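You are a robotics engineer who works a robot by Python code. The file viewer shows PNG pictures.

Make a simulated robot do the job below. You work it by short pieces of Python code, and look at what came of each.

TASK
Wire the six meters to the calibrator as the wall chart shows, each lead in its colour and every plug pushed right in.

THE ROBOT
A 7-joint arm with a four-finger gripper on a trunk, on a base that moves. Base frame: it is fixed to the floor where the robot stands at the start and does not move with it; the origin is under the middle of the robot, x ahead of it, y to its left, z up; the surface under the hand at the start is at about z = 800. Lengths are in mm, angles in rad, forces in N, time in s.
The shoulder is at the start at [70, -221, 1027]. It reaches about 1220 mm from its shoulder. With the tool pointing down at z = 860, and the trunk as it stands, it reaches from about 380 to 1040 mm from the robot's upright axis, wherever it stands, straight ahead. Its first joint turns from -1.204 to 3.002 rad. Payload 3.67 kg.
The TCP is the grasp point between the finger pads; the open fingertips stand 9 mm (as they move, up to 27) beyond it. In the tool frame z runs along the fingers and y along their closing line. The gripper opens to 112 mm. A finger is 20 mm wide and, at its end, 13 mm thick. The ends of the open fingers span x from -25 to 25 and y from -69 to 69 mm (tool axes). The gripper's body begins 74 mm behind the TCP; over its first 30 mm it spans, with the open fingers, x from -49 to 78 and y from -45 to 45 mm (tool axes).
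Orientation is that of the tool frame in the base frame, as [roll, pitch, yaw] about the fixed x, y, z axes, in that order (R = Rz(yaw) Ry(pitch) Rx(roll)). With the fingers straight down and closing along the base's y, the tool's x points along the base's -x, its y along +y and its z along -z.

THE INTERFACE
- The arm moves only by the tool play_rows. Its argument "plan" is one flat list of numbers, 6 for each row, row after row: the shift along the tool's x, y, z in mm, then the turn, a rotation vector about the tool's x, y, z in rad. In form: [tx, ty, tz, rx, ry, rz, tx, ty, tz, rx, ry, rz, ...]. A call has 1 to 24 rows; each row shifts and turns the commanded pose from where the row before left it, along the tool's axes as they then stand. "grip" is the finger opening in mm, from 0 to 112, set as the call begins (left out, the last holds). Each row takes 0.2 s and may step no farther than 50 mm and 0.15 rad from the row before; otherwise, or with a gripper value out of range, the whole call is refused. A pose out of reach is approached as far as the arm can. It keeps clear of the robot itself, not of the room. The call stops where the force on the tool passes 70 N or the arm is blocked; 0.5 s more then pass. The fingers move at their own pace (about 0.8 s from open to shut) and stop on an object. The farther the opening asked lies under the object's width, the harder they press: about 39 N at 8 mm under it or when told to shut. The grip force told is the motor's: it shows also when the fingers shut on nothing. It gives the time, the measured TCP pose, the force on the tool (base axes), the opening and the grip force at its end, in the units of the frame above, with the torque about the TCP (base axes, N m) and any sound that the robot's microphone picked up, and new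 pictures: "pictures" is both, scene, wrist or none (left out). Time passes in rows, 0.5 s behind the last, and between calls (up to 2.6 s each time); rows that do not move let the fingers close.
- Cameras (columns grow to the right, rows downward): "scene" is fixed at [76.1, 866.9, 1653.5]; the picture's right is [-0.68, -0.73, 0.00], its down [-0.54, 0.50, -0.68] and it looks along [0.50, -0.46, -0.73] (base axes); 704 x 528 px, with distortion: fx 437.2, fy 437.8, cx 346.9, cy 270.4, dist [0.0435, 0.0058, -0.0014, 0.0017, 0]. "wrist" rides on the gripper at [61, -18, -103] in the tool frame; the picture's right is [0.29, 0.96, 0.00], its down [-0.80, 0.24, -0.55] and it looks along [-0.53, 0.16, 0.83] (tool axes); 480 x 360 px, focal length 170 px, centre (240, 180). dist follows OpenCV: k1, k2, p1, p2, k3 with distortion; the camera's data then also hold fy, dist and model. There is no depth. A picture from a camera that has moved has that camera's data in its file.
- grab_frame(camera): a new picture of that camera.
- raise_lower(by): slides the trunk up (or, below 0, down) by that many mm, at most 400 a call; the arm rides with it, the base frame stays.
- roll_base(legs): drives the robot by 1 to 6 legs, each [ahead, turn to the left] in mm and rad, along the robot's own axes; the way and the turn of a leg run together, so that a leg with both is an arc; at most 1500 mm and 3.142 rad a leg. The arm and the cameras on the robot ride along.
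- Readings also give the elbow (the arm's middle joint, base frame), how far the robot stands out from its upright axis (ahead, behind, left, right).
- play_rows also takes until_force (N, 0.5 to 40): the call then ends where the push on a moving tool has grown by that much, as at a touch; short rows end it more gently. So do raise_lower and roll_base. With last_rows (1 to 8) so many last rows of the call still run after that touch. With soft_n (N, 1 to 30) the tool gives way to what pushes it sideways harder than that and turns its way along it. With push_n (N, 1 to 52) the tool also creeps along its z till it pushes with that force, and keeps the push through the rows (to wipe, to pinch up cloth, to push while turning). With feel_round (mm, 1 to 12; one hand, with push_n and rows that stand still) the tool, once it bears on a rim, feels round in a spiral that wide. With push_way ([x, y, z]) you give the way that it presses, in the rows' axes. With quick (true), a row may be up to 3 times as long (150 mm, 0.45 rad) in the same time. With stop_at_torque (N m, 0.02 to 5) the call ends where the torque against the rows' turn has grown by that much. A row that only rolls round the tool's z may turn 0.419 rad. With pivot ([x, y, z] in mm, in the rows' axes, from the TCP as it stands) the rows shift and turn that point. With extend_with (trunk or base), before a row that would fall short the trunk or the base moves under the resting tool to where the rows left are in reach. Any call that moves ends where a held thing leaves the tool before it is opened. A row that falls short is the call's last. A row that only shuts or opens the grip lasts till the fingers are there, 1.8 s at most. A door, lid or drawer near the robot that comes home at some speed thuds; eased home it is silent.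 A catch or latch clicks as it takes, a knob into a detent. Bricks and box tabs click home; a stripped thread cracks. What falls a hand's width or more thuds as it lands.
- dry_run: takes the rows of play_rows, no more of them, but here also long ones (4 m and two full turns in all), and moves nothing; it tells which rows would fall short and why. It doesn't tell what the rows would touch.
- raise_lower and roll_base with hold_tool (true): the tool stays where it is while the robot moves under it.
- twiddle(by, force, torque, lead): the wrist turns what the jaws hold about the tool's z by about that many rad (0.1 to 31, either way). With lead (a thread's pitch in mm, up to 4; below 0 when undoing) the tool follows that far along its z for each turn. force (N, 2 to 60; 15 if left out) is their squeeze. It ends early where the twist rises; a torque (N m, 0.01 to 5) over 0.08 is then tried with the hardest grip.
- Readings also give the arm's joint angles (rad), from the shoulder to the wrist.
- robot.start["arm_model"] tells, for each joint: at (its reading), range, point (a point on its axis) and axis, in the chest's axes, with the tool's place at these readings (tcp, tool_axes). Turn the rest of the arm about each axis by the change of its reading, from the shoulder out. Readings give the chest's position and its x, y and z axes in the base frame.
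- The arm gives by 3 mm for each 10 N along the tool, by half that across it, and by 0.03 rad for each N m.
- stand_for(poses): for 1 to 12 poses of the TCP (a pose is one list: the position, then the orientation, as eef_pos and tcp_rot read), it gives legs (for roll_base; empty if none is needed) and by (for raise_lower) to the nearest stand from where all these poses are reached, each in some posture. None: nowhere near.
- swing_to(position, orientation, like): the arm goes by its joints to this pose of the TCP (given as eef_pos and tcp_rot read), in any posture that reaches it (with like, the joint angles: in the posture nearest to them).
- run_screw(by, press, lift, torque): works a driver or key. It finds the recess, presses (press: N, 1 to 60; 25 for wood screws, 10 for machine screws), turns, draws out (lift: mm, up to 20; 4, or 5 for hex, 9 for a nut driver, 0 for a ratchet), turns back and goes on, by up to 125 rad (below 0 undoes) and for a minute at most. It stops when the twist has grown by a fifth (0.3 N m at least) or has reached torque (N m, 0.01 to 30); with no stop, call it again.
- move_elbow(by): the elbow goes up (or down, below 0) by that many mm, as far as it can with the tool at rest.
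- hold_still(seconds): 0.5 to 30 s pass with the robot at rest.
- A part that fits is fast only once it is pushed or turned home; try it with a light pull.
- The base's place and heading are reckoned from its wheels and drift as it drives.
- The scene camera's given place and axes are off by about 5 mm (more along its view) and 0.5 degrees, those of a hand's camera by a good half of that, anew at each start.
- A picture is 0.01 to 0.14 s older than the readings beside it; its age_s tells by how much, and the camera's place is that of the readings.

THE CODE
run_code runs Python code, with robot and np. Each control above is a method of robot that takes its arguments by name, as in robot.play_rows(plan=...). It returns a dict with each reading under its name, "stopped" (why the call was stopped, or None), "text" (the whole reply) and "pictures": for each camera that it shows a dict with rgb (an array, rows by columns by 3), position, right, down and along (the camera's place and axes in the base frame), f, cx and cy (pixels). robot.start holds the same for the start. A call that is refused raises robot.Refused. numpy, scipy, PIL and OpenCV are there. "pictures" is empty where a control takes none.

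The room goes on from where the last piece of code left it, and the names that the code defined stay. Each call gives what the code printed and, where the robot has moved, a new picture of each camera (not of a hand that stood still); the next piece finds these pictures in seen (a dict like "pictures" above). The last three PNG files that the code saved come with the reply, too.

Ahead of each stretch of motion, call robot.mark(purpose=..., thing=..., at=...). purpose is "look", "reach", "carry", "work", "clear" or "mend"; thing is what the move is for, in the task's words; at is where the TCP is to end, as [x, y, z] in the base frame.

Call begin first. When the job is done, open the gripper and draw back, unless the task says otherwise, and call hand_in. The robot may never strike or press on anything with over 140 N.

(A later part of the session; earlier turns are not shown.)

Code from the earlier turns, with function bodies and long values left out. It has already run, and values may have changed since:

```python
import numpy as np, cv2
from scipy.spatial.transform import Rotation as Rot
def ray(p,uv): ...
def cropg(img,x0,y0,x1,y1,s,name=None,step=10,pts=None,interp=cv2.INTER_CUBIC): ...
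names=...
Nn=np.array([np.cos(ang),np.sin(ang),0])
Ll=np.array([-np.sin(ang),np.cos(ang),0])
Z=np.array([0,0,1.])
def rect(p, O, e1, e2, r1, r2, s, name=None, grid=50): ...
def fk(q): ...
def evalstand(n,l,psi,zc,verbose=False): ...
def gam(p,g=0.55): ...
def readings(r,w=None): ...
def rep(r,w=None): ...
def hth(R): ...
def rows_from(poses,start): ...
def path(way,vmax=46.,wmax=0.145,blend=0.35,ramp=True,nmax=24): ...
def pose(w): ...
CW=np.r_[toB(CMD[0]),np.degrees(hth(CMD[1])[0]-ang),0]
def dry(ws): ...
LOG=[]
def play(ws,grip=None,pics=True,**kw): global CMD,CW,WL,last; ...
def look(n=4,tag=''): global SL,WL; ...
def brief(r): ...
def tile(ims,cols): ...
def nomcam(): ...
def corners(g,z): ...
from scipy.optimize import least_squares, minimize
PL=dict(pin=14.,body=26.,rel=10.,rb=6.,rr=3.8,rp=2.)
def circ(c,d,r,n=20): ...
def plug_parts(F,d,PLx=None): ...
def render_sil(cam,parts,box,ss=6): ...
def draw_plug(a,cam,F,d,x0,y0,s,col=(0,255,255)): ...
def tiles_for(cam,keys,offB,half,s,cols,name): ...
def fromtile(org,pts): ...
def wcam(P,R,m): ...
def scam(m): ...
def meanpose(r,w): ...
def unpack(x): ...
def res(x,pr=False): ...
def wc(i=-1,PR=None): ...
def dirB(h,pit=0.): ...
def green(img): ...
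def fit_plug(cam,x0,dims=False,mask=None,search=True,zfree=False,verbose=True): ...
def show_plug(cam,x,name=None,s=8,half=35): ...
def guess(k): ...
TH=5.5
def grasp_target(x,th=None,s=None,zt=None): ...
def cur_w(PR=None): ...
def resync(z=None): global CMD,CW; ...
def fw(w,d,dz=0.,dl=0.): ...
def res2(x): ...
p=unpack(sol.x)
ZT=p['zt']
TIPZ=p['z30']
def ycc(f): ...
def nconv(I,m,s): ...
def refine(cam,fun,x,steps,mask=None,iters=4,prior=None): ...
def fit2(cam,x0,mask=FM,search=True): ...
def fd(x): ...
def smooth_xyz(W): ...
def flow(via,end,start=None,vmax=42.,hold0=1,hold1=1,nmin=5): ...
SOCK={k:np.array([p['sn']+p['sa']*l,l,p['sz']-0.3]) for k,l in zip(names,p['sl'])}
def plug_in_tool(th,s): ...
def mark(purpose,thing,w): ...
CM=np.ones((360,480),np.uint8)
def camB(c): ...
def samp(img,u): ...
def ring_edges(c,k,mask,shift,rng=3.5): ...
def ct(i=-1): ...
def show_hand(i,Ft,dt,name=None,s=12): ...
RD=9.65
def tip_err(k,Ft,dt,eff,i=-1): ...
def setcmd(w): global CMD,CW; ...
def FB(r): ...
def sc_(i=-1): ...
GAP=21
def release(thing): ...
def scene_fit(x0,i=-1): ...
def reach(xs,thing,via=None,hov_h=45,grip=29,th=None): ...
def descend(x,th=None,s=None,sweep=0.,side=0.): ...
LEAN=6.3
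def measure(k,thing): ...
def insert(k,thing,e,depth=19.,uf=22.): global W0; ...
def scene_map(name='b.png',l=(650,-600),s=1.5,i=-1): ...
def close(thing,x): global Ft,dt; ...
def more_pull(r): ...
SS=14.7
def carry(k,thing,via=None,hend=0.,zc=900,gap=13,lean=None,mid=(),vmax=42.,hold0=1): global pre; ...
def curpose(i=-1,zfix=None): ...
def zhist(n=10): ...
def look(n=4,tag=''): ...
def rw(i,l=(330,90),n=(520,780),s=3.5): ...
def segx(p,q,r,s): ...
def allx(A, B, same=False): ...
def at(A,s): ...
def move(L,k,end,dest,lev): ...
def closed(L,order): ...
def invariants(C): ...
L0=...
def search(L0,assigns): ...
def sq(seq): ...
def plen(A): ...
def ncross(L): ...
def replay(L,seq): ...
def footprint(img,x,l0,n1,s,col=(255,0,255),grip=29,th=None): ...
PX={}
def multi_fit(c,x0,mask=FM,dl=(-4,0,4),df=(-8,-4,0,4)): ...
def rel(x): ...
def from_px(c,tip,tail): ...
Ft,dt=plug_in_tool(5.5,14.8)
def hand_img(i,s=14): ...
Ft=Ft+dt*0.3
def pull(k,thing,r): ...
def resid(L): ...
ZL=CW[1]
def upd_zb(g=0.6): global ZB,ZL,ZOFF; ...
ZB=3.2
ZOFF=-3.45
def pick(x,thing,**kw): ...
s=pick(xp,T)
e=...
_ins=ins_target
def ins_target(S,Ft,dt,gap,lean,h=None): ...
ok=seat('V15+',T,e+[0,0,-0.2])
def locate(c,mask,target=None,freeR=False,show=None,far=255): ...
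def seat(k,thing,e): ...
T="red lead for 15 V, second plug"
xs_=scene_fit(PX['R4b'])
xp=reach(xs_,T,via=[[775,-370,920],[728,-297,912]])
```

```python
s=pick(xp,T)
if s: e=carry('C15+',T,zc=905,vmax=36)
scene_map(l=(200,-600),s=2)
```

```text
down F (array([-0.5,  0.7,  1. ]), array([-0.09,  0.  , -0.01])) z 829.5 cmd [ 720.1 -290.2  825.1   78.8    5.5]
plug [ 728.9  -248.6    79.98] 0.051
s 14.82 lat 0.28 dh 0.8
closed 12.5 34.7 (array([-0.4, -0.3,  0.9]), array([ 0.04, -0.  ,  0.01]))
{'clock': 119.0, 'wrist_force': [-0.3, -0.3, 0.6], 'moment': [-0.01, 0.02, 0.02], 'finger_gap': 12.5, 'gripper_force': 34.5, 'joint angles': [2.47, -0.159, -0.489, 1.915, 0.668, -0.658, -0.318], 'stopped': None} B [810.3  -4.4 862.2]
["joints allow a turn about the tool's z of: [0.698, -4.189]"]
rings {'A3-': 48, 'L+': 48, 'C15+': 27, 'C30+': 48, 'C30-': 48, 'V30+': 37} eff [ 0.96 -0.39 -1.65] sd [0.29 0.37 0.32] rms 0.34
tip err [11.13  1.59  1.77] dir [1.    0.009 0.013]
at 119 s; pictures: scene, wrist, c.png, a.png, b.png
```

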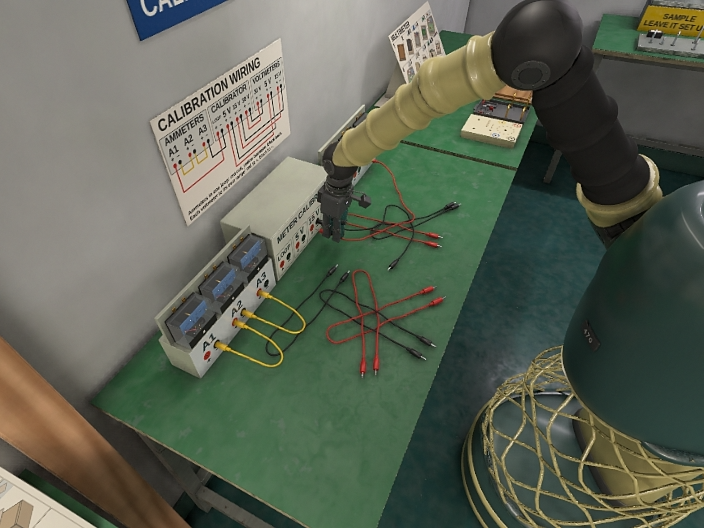

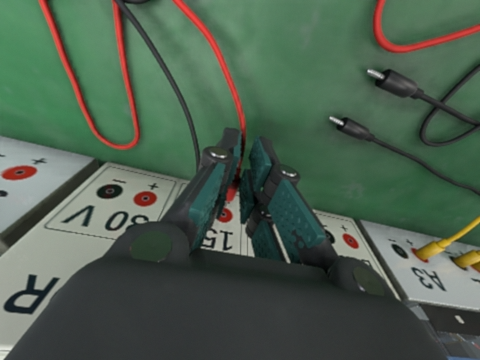

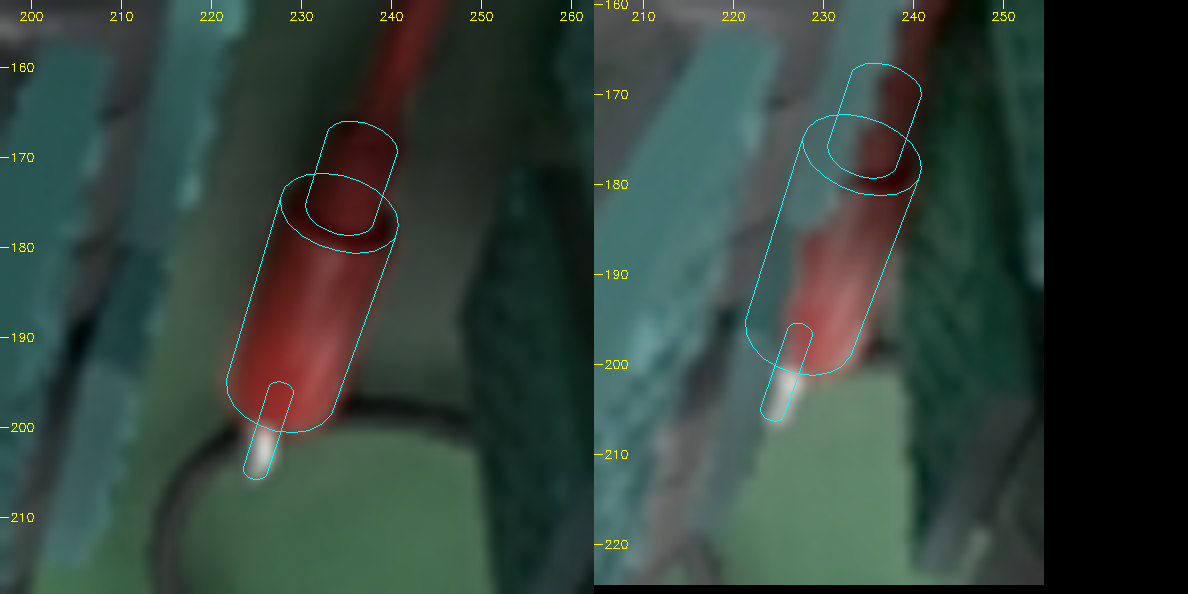

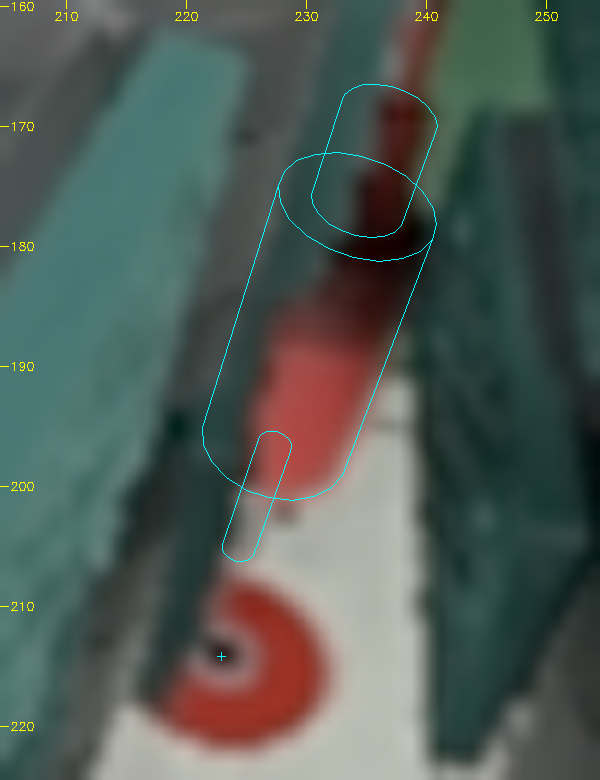

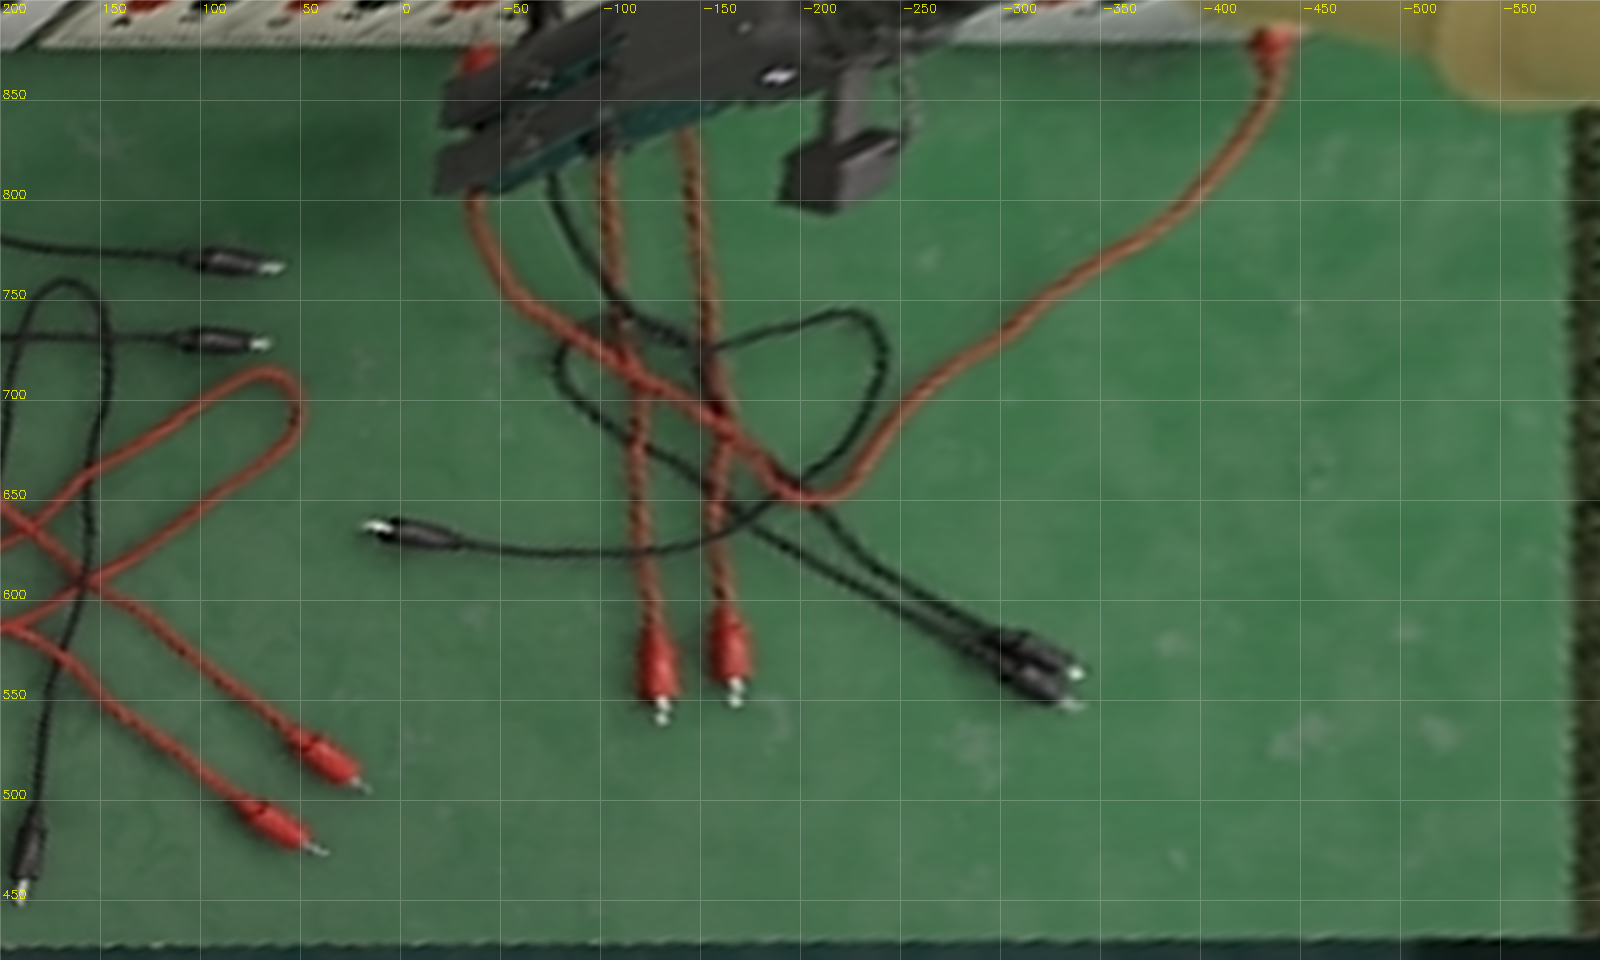

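```python
ok=seat('C15+',T,e); print(ok)
if ok:
    release(T); look(4,'released'); cropg(gam(WL,.7),60,0,420,260,4,'a.png')
scene_map(l=(200,-600),s=2)
```

```text
push (array([-12.8,  -3.1,  -0.9]), array([-0.12,  0.3 , -0.16])) heard ['heard: snap']
depth [16.5 -1.1  2.4 -0.2 -0.7]
pull (array([ 3.4, -1.5, -1.2]), array([-0.07,  0.02, -0.09])) []
rings {'A3-': 48, 'L+': 47, 'L-': 48, 'C30+': 48, 'C30-': 48, 'V30+': 26} eff [ 1.71 -0.27 -0.48] sd [0.25 0.37 0.24] rms 0.37
seated [-13.71  -0.23  -0.65]
True
at 123 s; pictures: scene, wrist, c.png, a.png, b.png
```

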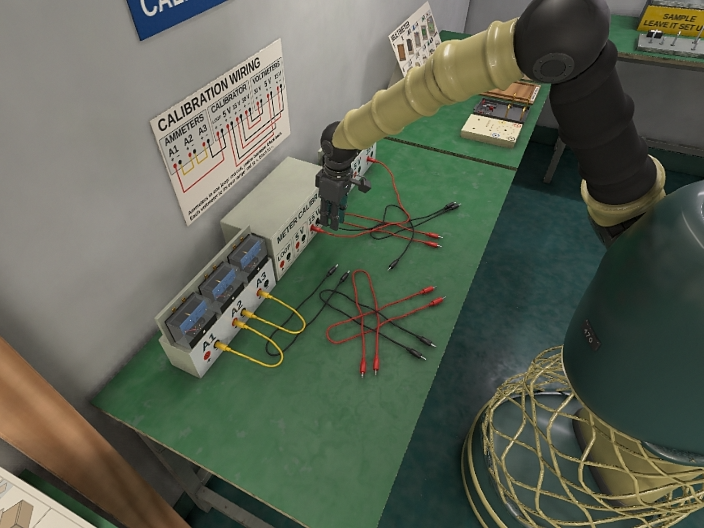

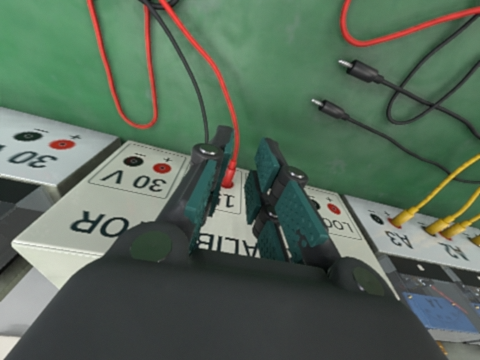

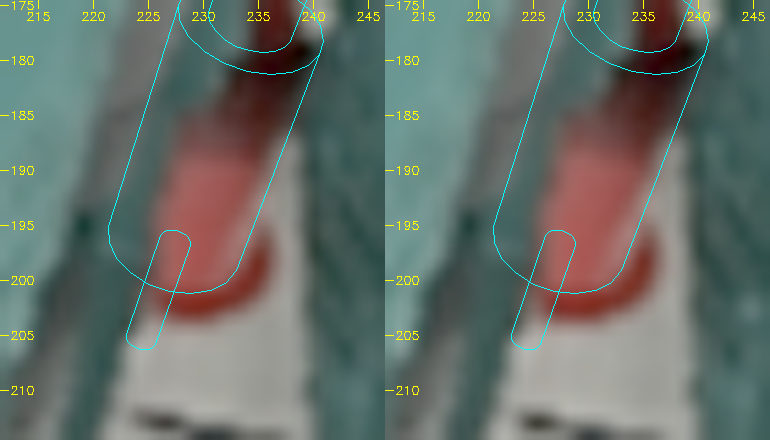

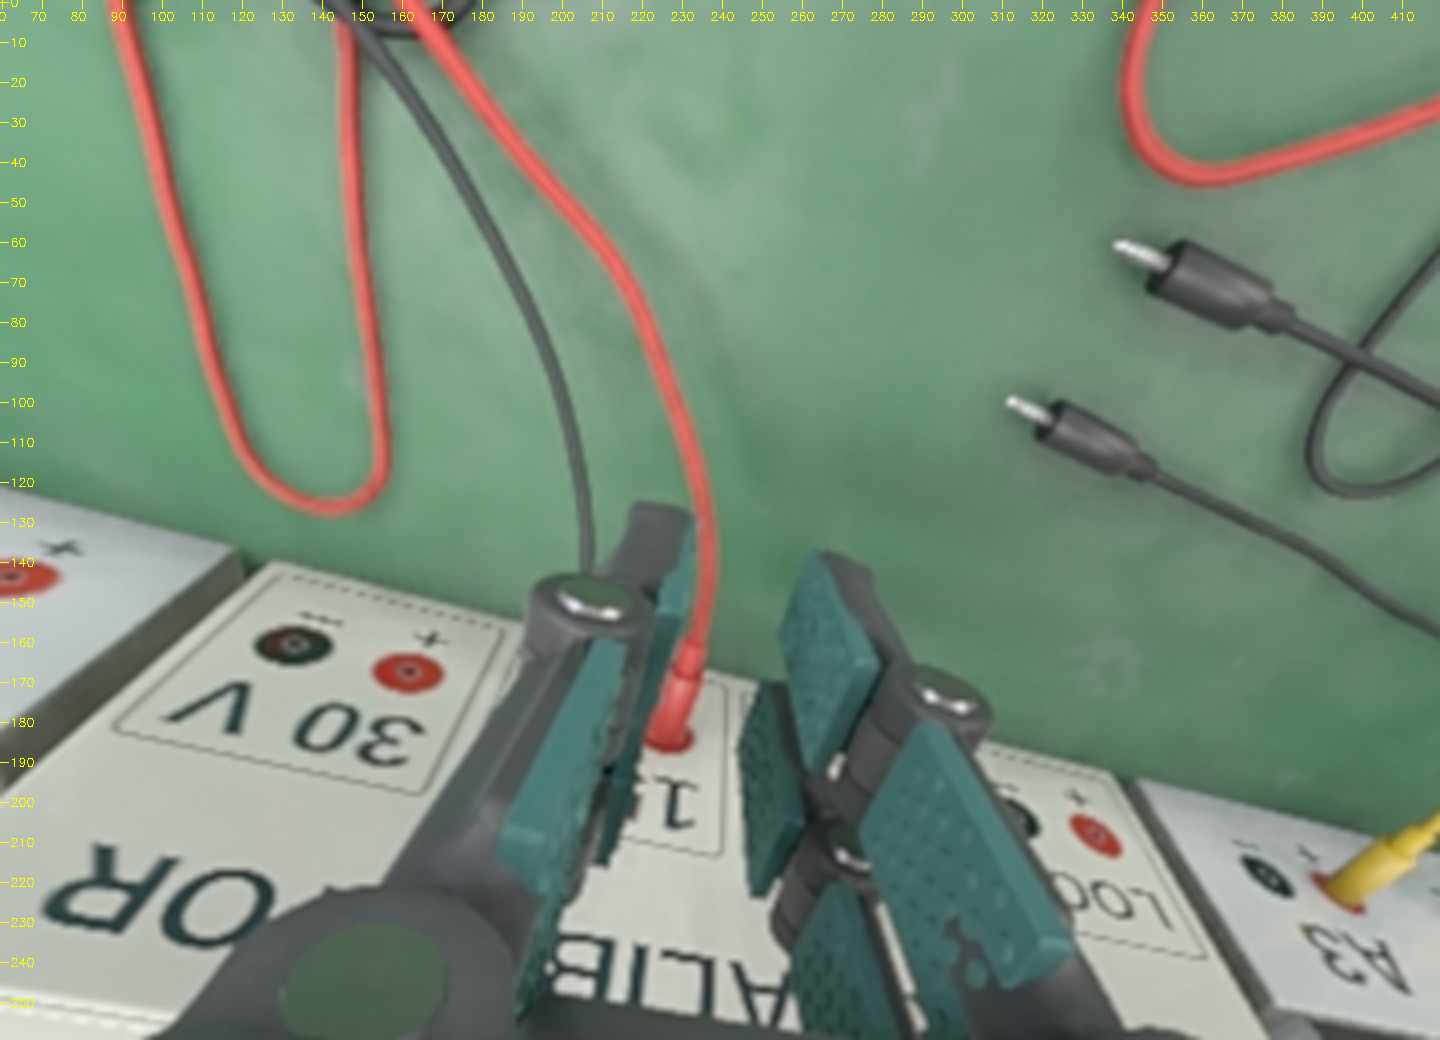

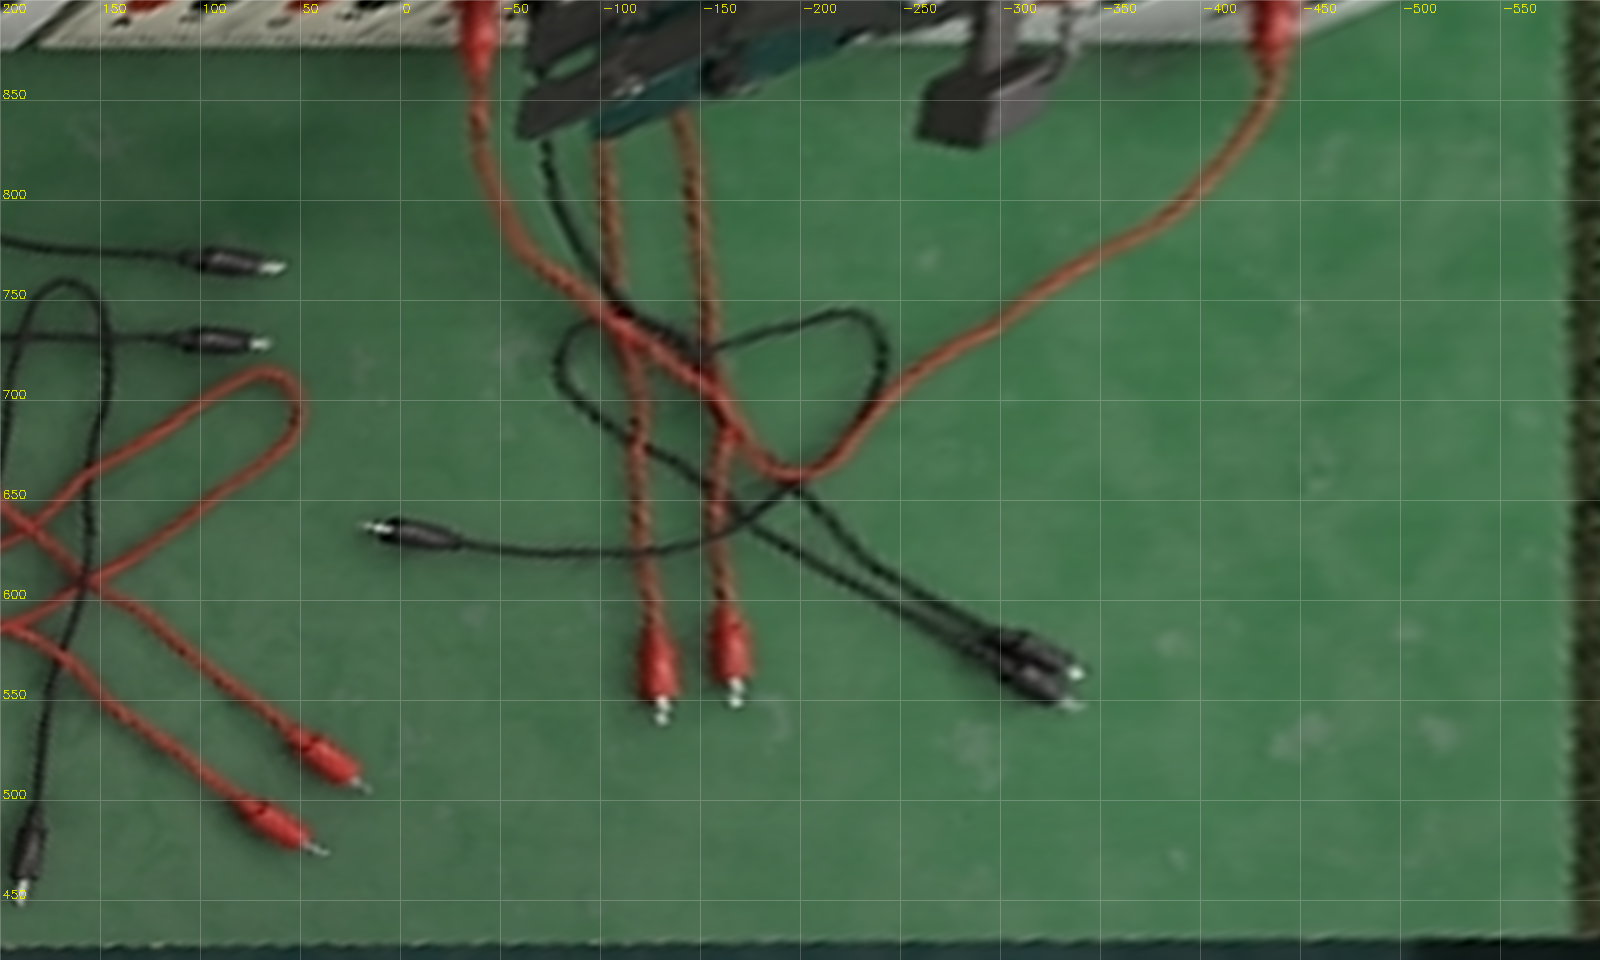

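```python
T="black lead for 15 V, second plug"
xs_=fit2(sc_(),[635,4,83],mask=None,search=False); xp=reach(xs_,T,via=[[775,-8,920],[645,-36,912]])
```

```text
plug [634.16   5.87  78.92] 0.115
{'clock': 126.3, 'wrist_force': [-0.8, 0.2, 0.9], 'moment': [-0.01, 0.02, 0.04], 'finger_gap': 29.1, 'gripper_force': 0.0, 'joint angles': [2.824, 0.113, -0.271, 2.316, 0.141, -0.456, -1.279], 'stopped': None} B [627.  -35.9 877.7]
["joints allow a turn about the tool's z of: [1.745, -2.967]"]
plug [633.     6.07  80.15] 0.045
corr [ -1.    0.9 -48.5   1.2   0.3]
at 126 s; pictures: scene, wrist, a.png
```

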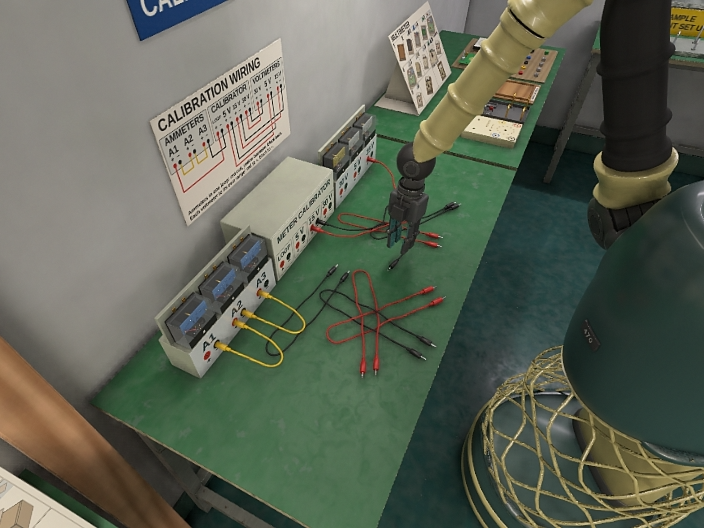

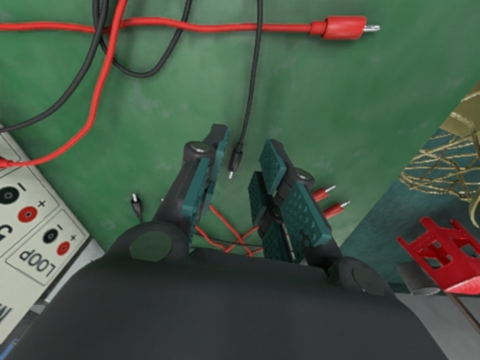

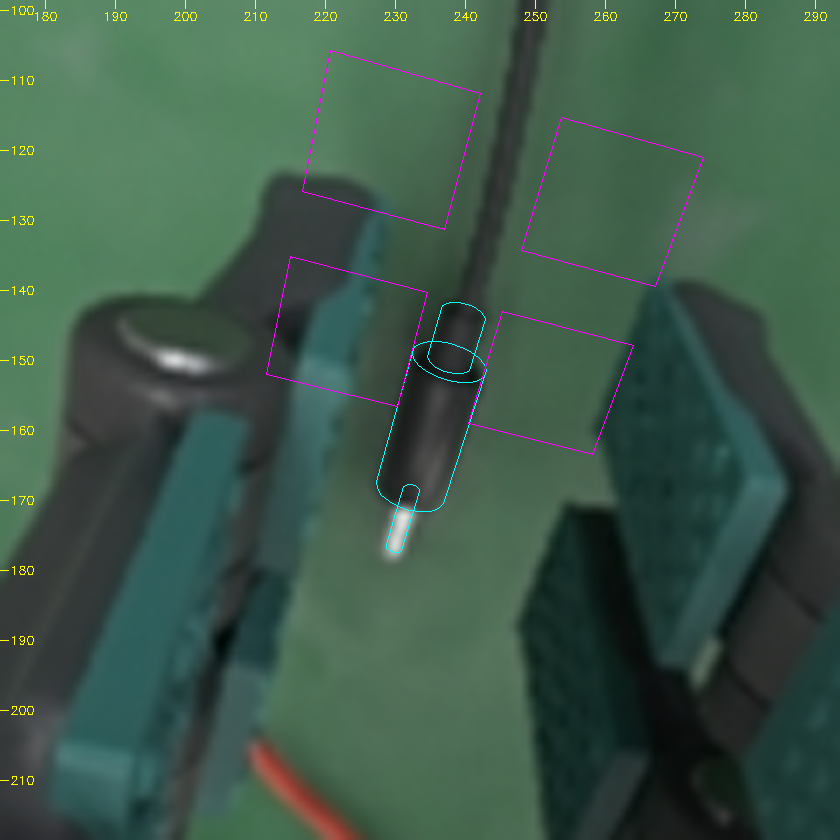

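```python
s=pick(xp,T)
if s: e=carry('V15-',T,via=[[630,-50,950],[665,-240,1000],[778,-412,925]],vmax=30,hold0=3)
scene_map(l=(200,-600),s=2)
```

```text
down F (array([-0.4, -0.8,  0.8]), array([-0.07,  0.06, -0.01])) z 829.4 cmd [625.1 -34.6 825.3  80.2   5.5]
plug [633.38   6.56  80.57] 0.049
s 14.72 lat 0.39 dh 0.7
closed 12.4 34.5 (array([-0.7, -0.3, -0.4]), array([-0.04, -0.  ,  0.02]))
{'clock': 133.5, 'wrist_force': [-0.3, 0.6, -0.6], 'moment': [0.01, 0.01, -0.03], 'finger_gap': 12.4, 'gripper_force': 34.4, 'joint angles': [2.475, 0.286, -0.979, 1.826, 0.7, -0.721, -0.956], 'stopped': None} B [ 812.1 -417.7  862.7]
["joints allow a turn about the tool's z of: [4.363, -2.967]"]
rings {'V30+': 48, 'V30-': 47, 'V5+': 22, 'V15-': 31} eff [ 0.39 -2.28 -0.87] sd [0.48 0.46 0.38] rms 0.28
tip err [13.89  4.58  0.22] dir [1.    0.003 0.018]
at 133 s; pictures: scene, wrist, c.png, a.png, b.png
```

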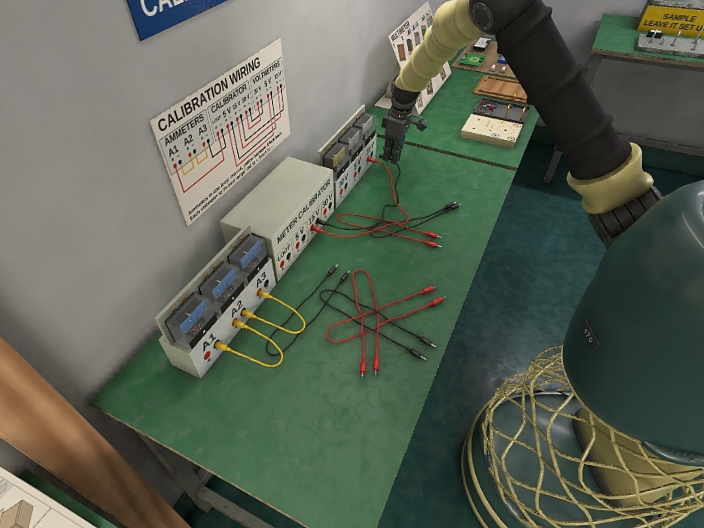

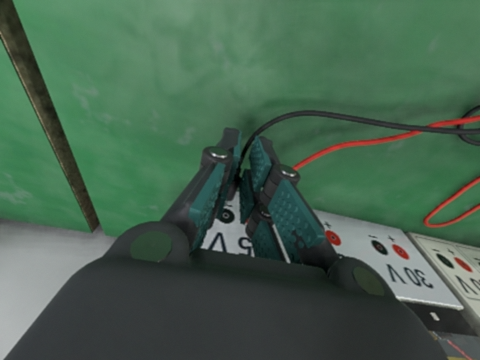

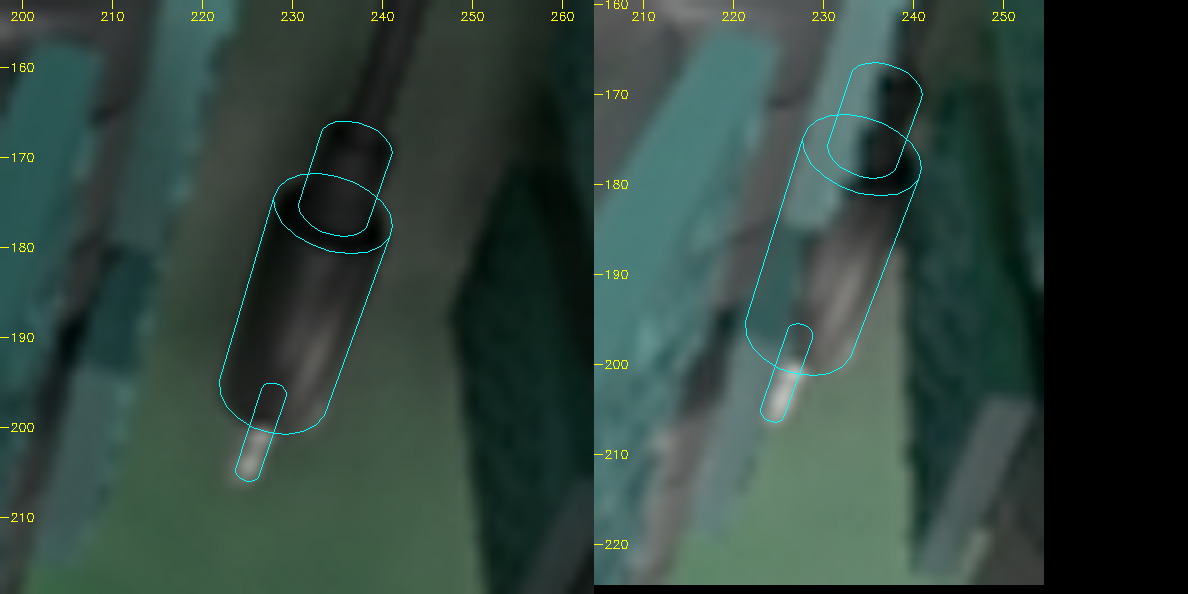

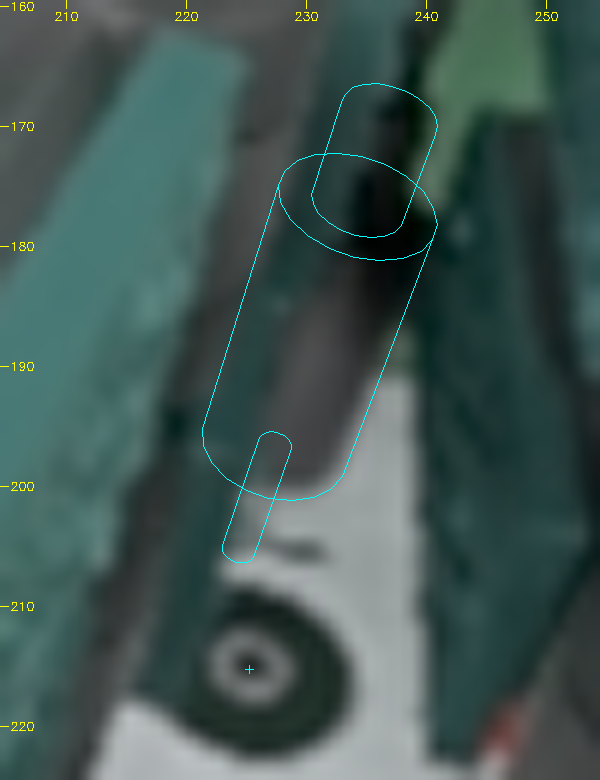

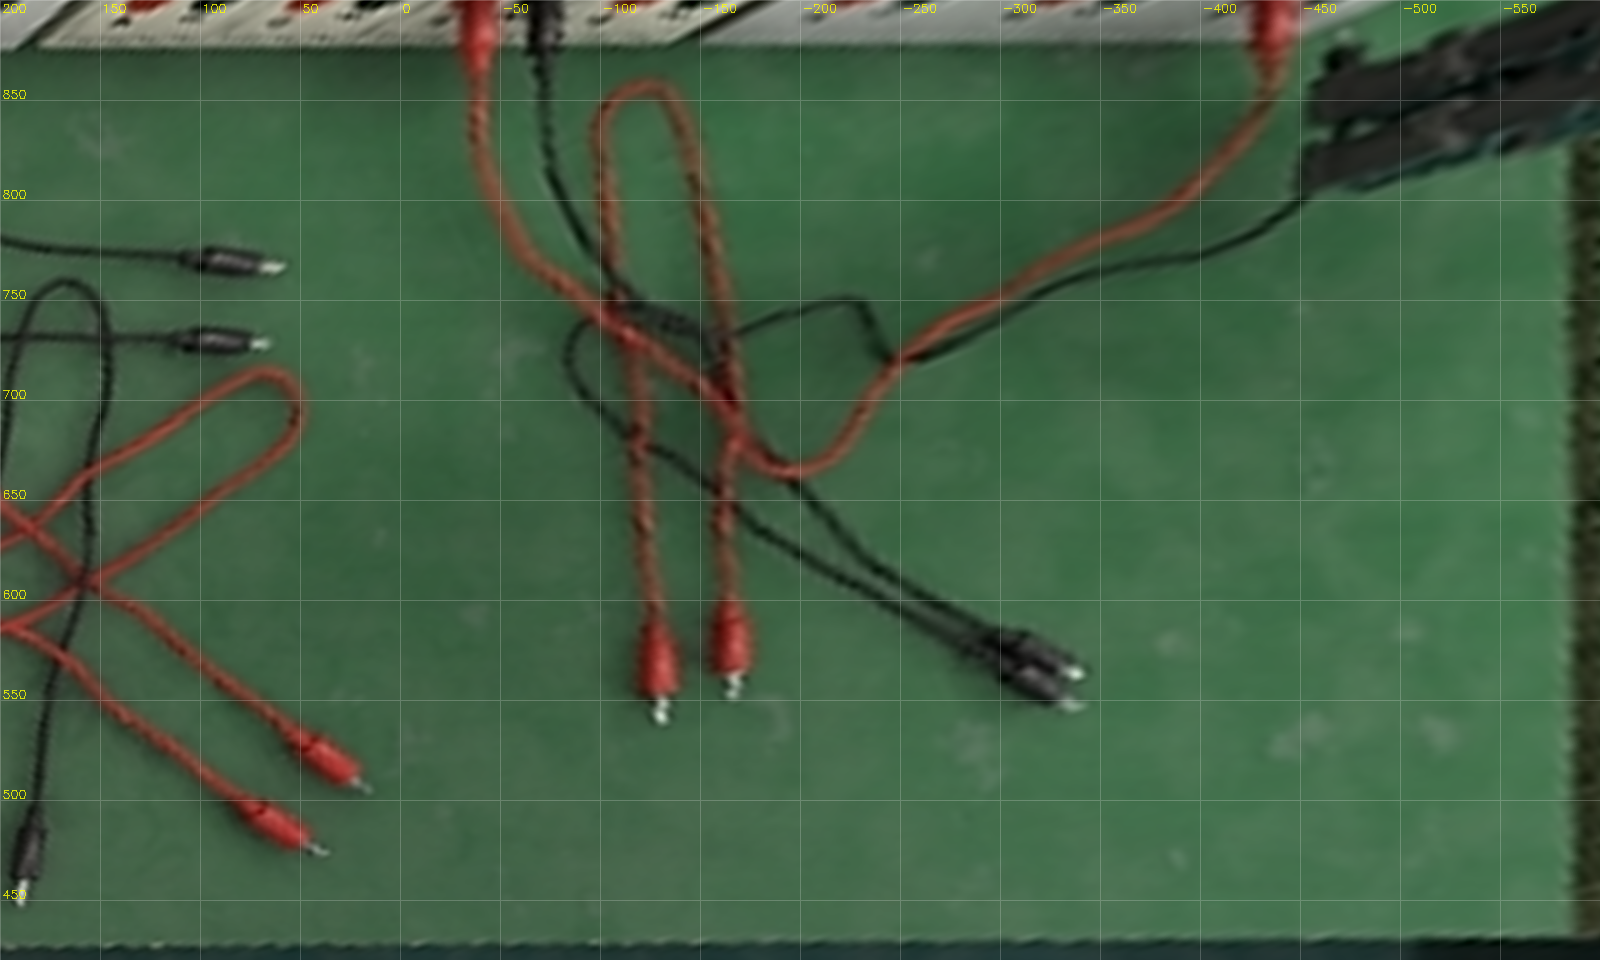

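```python
ok=seat('V15-',T,e)
print(ok)
if ok:
    release(T); look(4,'released')
scene_map(l=(200,-600),s=2)
```

```text
STOPPED stopped in row 7: the force on the tool changed by as much as was asked; the commanded pose now lies on the row's line, as far along as the tool got
push (array([-6. , -1.8,  3.5]), array([-0.1 ,  0.05, -0.11])) heard ['heard: snap']
depth [12.5 -2.2  5.  -0.3 -0.6]
pull (array([ 4.1, -4.1,  1.4]), array([-0.04, -0.06, -0.18])) []
rings {'V30+': 48, 'V30-': 48, 'V5+': 48} eff [ 0.76 -1.15 -1.28] sd [0.56 0.68 0.48] rms 0.3
seated [-13.09  -1.03  -0.48]
True
at 139 s; pictures: scene, wrist, c.png, b.png
```

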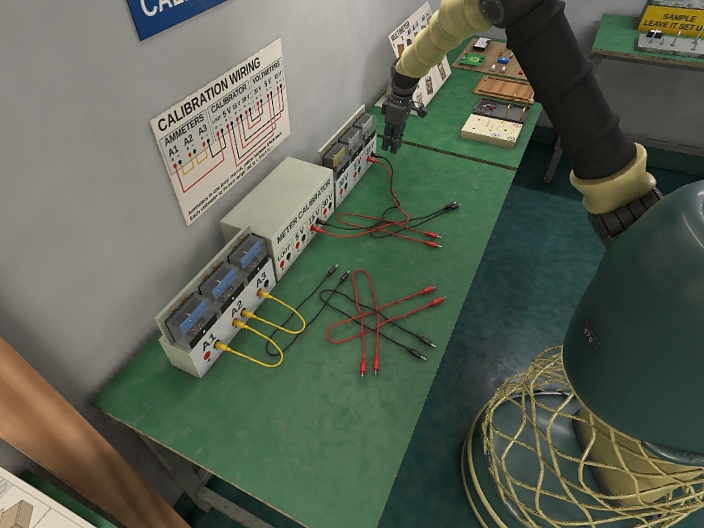

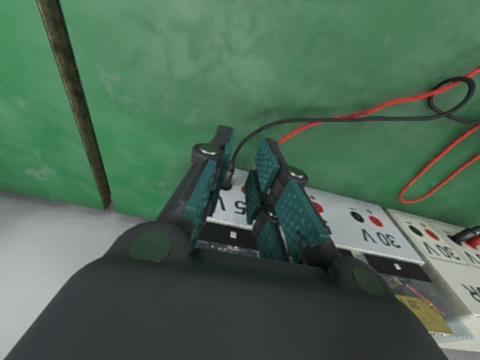

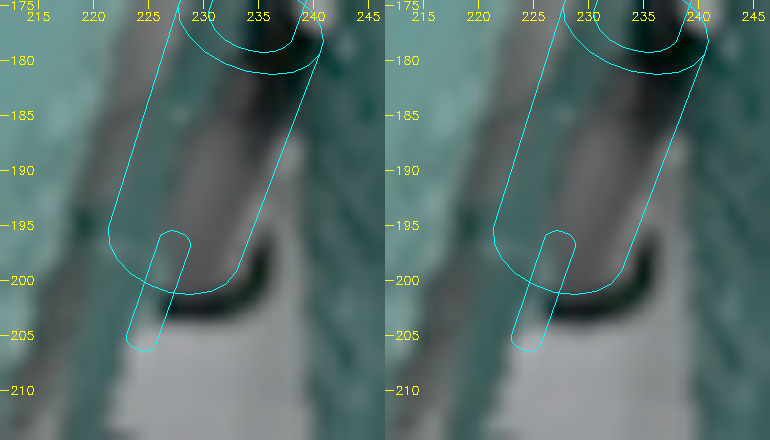

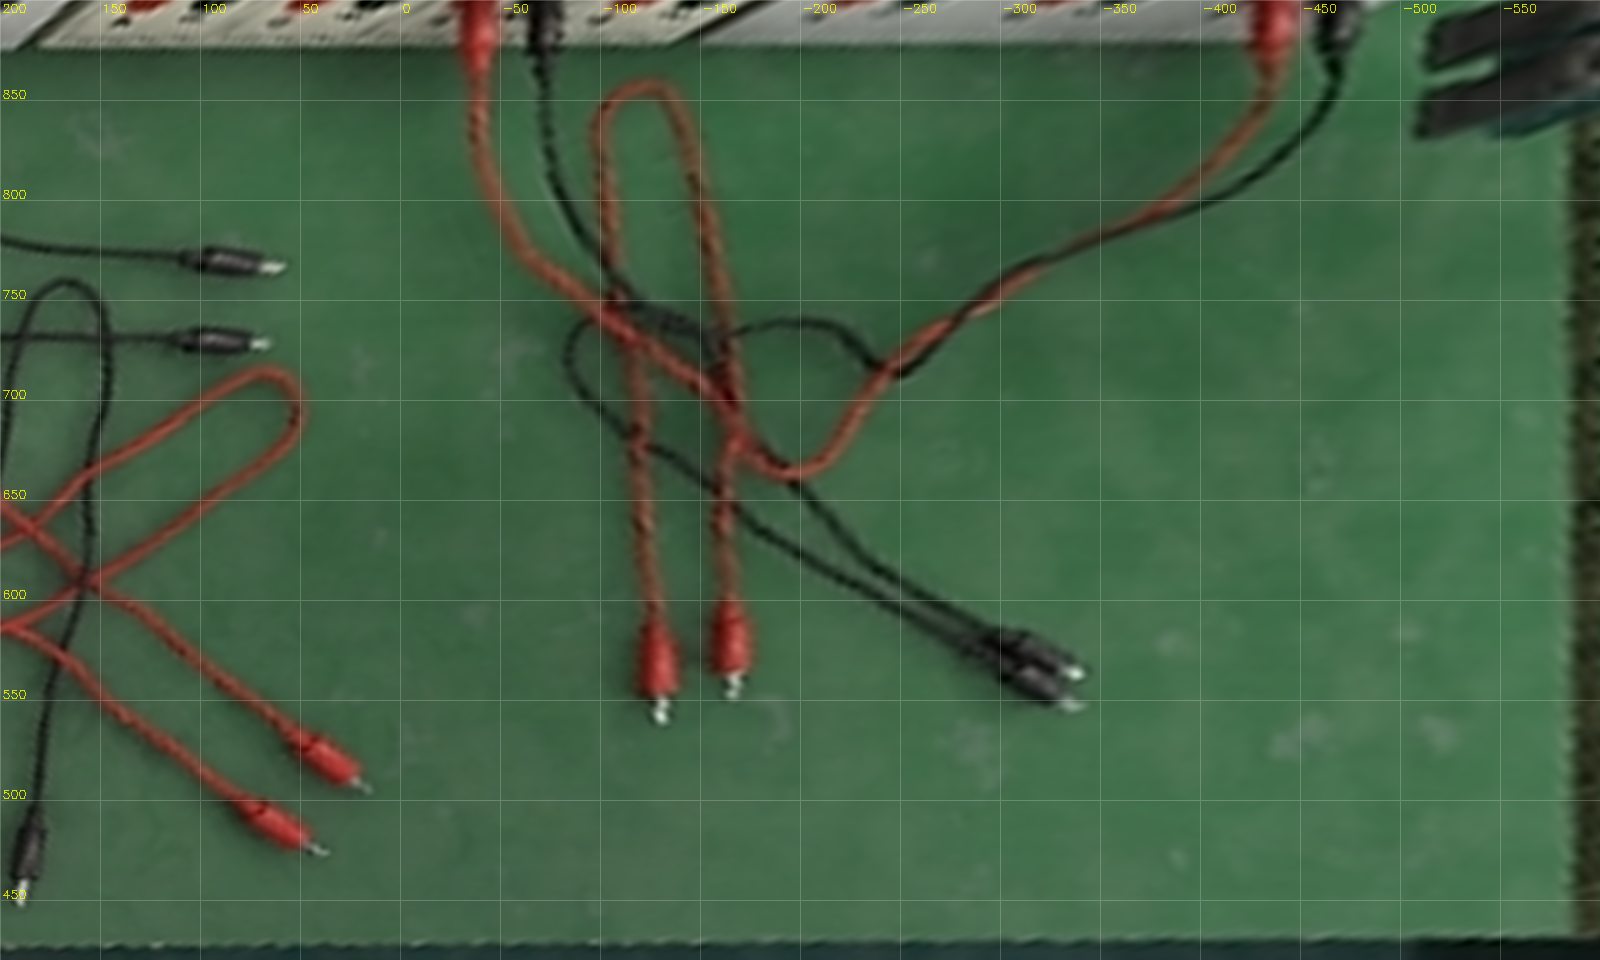

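```python
print(TH,SS,GAP,LEAN,TIPZ,ZT,PL)
rect(wc(),Z*(ZT+4),Ll,Nn,(50,-480),(560,900),2.5,'a.png')
```

```text
5.5 14.7 21 6.3 27.054536471706633 799.5237211780363 {'pin': 14, 'body': 25.5, 'rel': 8.5, 'rb': 6, 'rr': 3.5, 'rp': 1.4}
at 139 s; pictures: a.png
```

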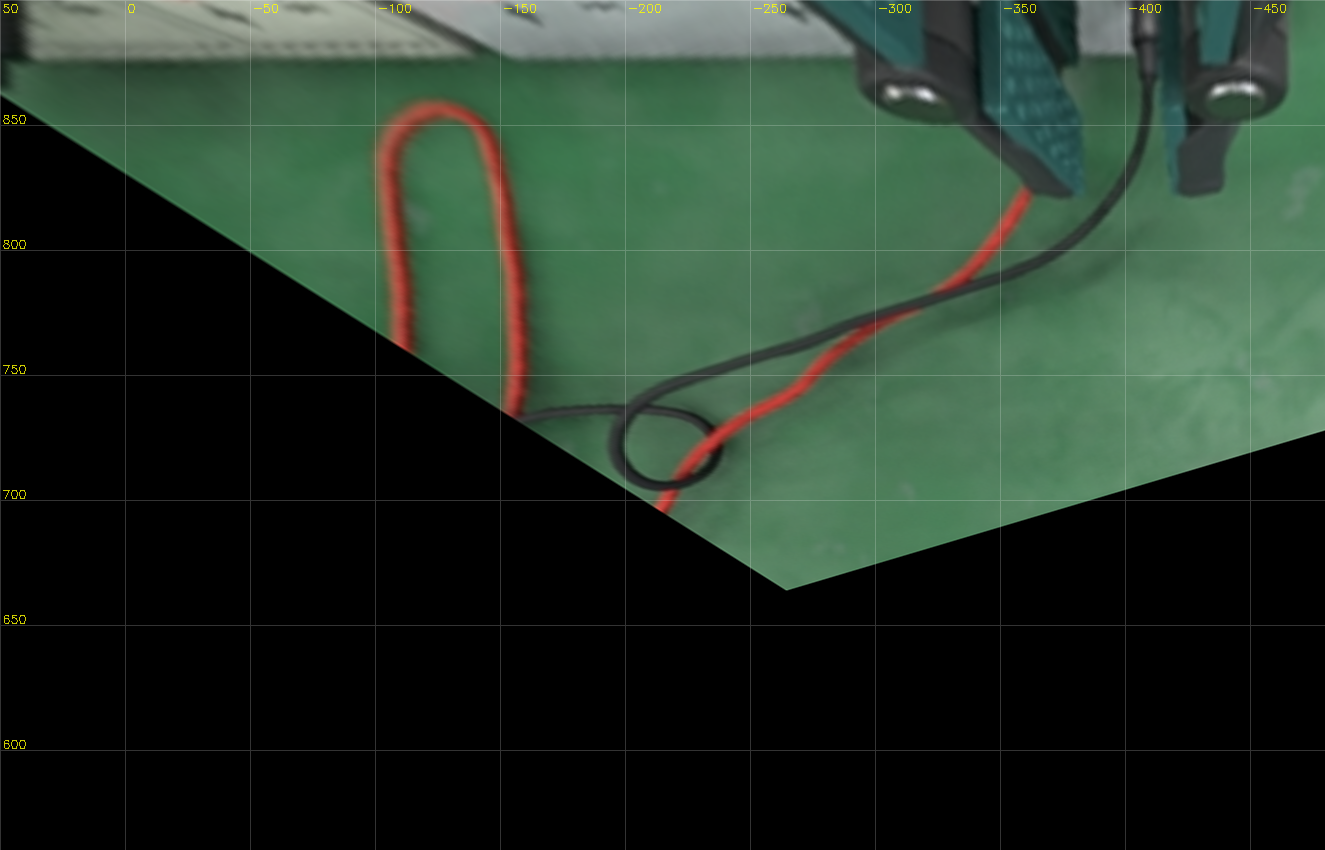

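```python
for i,g in enumerate(LOG): print(i,g['tag'],g['CW'].round(0))
print(L0.keys() if hasattr(L0,'keys') else type(L0))
rect(sc_(),Z*(ZT+4),Ll,Nn,(-40,-380),(520,880),3.2,'a.png')
```

```text
0 Y1a hover [525. 424. 885. 195.   6.]
1 Y1a down [525. 424. 822. 195.   5.]
2 table touch [504. 419. 824. 195.   5.]
3 Y1a ready [524. 423. 829. 195.   5.]
4 Y1a closed [524. 423. 829. 195.   5.]
5 Y1a pre [806. 356. 863.   0.   6.]
6 Y1a in1 [836. 358. 863.   0.   6.]
7 Y1a in2 [838. 357. 863.   0.   6.]
8 Y1a pull [832. 357. 863.   0.   6.]
9 Y1a released [810. 357. 908.   0.   6.]
10 yellow lead, second plug hover [651. 368. 874. 157.   6.]
11 yellow lead, second plug down [650. 369. 829. 156.   6.]
12 yellow lead, second plug closed [650. 369. 829. 156.   6.]
13 yellow lead, second plug pre [807. 422. 863.   0.   6.]
14 yellow lead, second plug in [838. 422. 864.   0.   6.]
15 yellow lead, second plug pull [832. 422. 864.   0.   6.]
16 released [809. 422. 909.   0.   6.]
17 second yellow lead, first plug hover [574. 507. 874. 104.   6.]
18 second yellow lead, first plug down [574. 509. 829. 105.   6.]
19 second yellow lead, first plug down [574. 507. 829. 105.   6.]
20 second yellow lead, first plug closed [574. 507. 829. 105.   6.]
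21 second yellow lead, first plug pre [808. 258. 863.   0.   6.]
22 second yellow lead, first plug in [839. 259. 863.   0.   6.]
23 second yellow lead, first plug pull [832. 259. 863.   0.   6.]
24 released [809. 259. 908.   0.   6.]
25 second yellow lead, second plug hover [682. 334. 874. 125.   6.]
26 odd [682. 334. 829. 124.   6.]
27 second yellow lead, second plug down [682. 334. 828. 124.   6.]
28 second yellow lead, second plug closed [682. 334. 828. 124.   6.]
29 second yellow lead, second plug pre [806. 324. 863.   0.   6.]
30 second yellow lead, second plug in [839. 325. 864.   0.   6.]
31 second yellow lead, second plug pull [832. 325. 864.   0.   6.]
32 released [809. 325. 909.   0.   6.]
33 right pile [650. -50. 925.  60.   6.]
34 black lead for 5 V, first plug hover [712. -63. 874.  82.   6.]
35 black lead for 5 V, first plug down [709. -61. 827.  82.   6.]
36 sweep2 [701. -80. 827.  82.   6.]
37 down [697. -80. 827.  90.   6.]
38 closed [697. -80. 827.  90.   6.]
39 K3a drawn [718.  30. 885.  72.   6.]
40 regrip [765.  -2. 826.  56.   6.]
41 closed [762.  -2. 826.  56.   6.]
42 black lead for 15 V, first plug pre [808. -35. 863.   0.   6.]
43 black lead for 15 V, first plug in [840. -33. 863.   0.   6.]
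44 black lead for 15 V, first plug pull [832. -33. 863.   0.   6.]
45 released [810. -33. 908.   0.   6.]
46 red lead for 15 V, first plug hover [ 761. -302.  874.   79.    6.]
47 red lead for 15 V, first plug down [ 758. -299.  825.   79.    6.]
48 red lead for 15 V, first plug closed [ 758. -299.  825.   79.    6.]
49 red lead for 15 V, first plug pre [ 810. -383.  863.    0.    6.]
50 red lead for 15 V, first plug in [ 840. -381.  861.    0.    6.]
51 red lead for 15 V, first plug pull [ 834. -381.  861.    0.    6.]
52 released [ 812. -381.  906.    0.    6.]
53 red lead for 15 V, second plug hover [ 722. -295.  874.   80.    6.]
54 red lead for 15 V, second plug down [ 720. -290.  825.   79.    6.]
55 red lead for 15 V, second plug closed [ 720. -290.  825.   79.    6.]
56 red lead for 15 V, second plug pre [807.  -3. 861.   0.   6.]
57 red lead for 15 V, second plug in [837.  -1. 863.   0.   6.]
58 red lead for 15 V, second plug pull [831.  -1. 863.   0.   6.]
59 released [809.  -1. 908.   0.   6.]
60 black lead for 15 V, second plug hover [626. -36. 874.  79.   6.]
61 black lead for 15 V, second plug down [625. -35. 825.  80.   6.]
62 black lead for 15 V, second plug closed [625. -35. 825.  80.   6.]
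63 black lead for 15 V, second plug pre [ 810. -415.  859.    0.    6.]
64 black lead for 15 V, second plug in [ 843. -411.  859.    0.    6.]
65 black lead for 15 V, second plug pull [ 833. -411.  859.    0.    6.]
66 released [ 811. -411.  904.    0.    6.]
dict_keys(['R1', 'R2', 'K2'])
at 139 s; pictures: a.png
```

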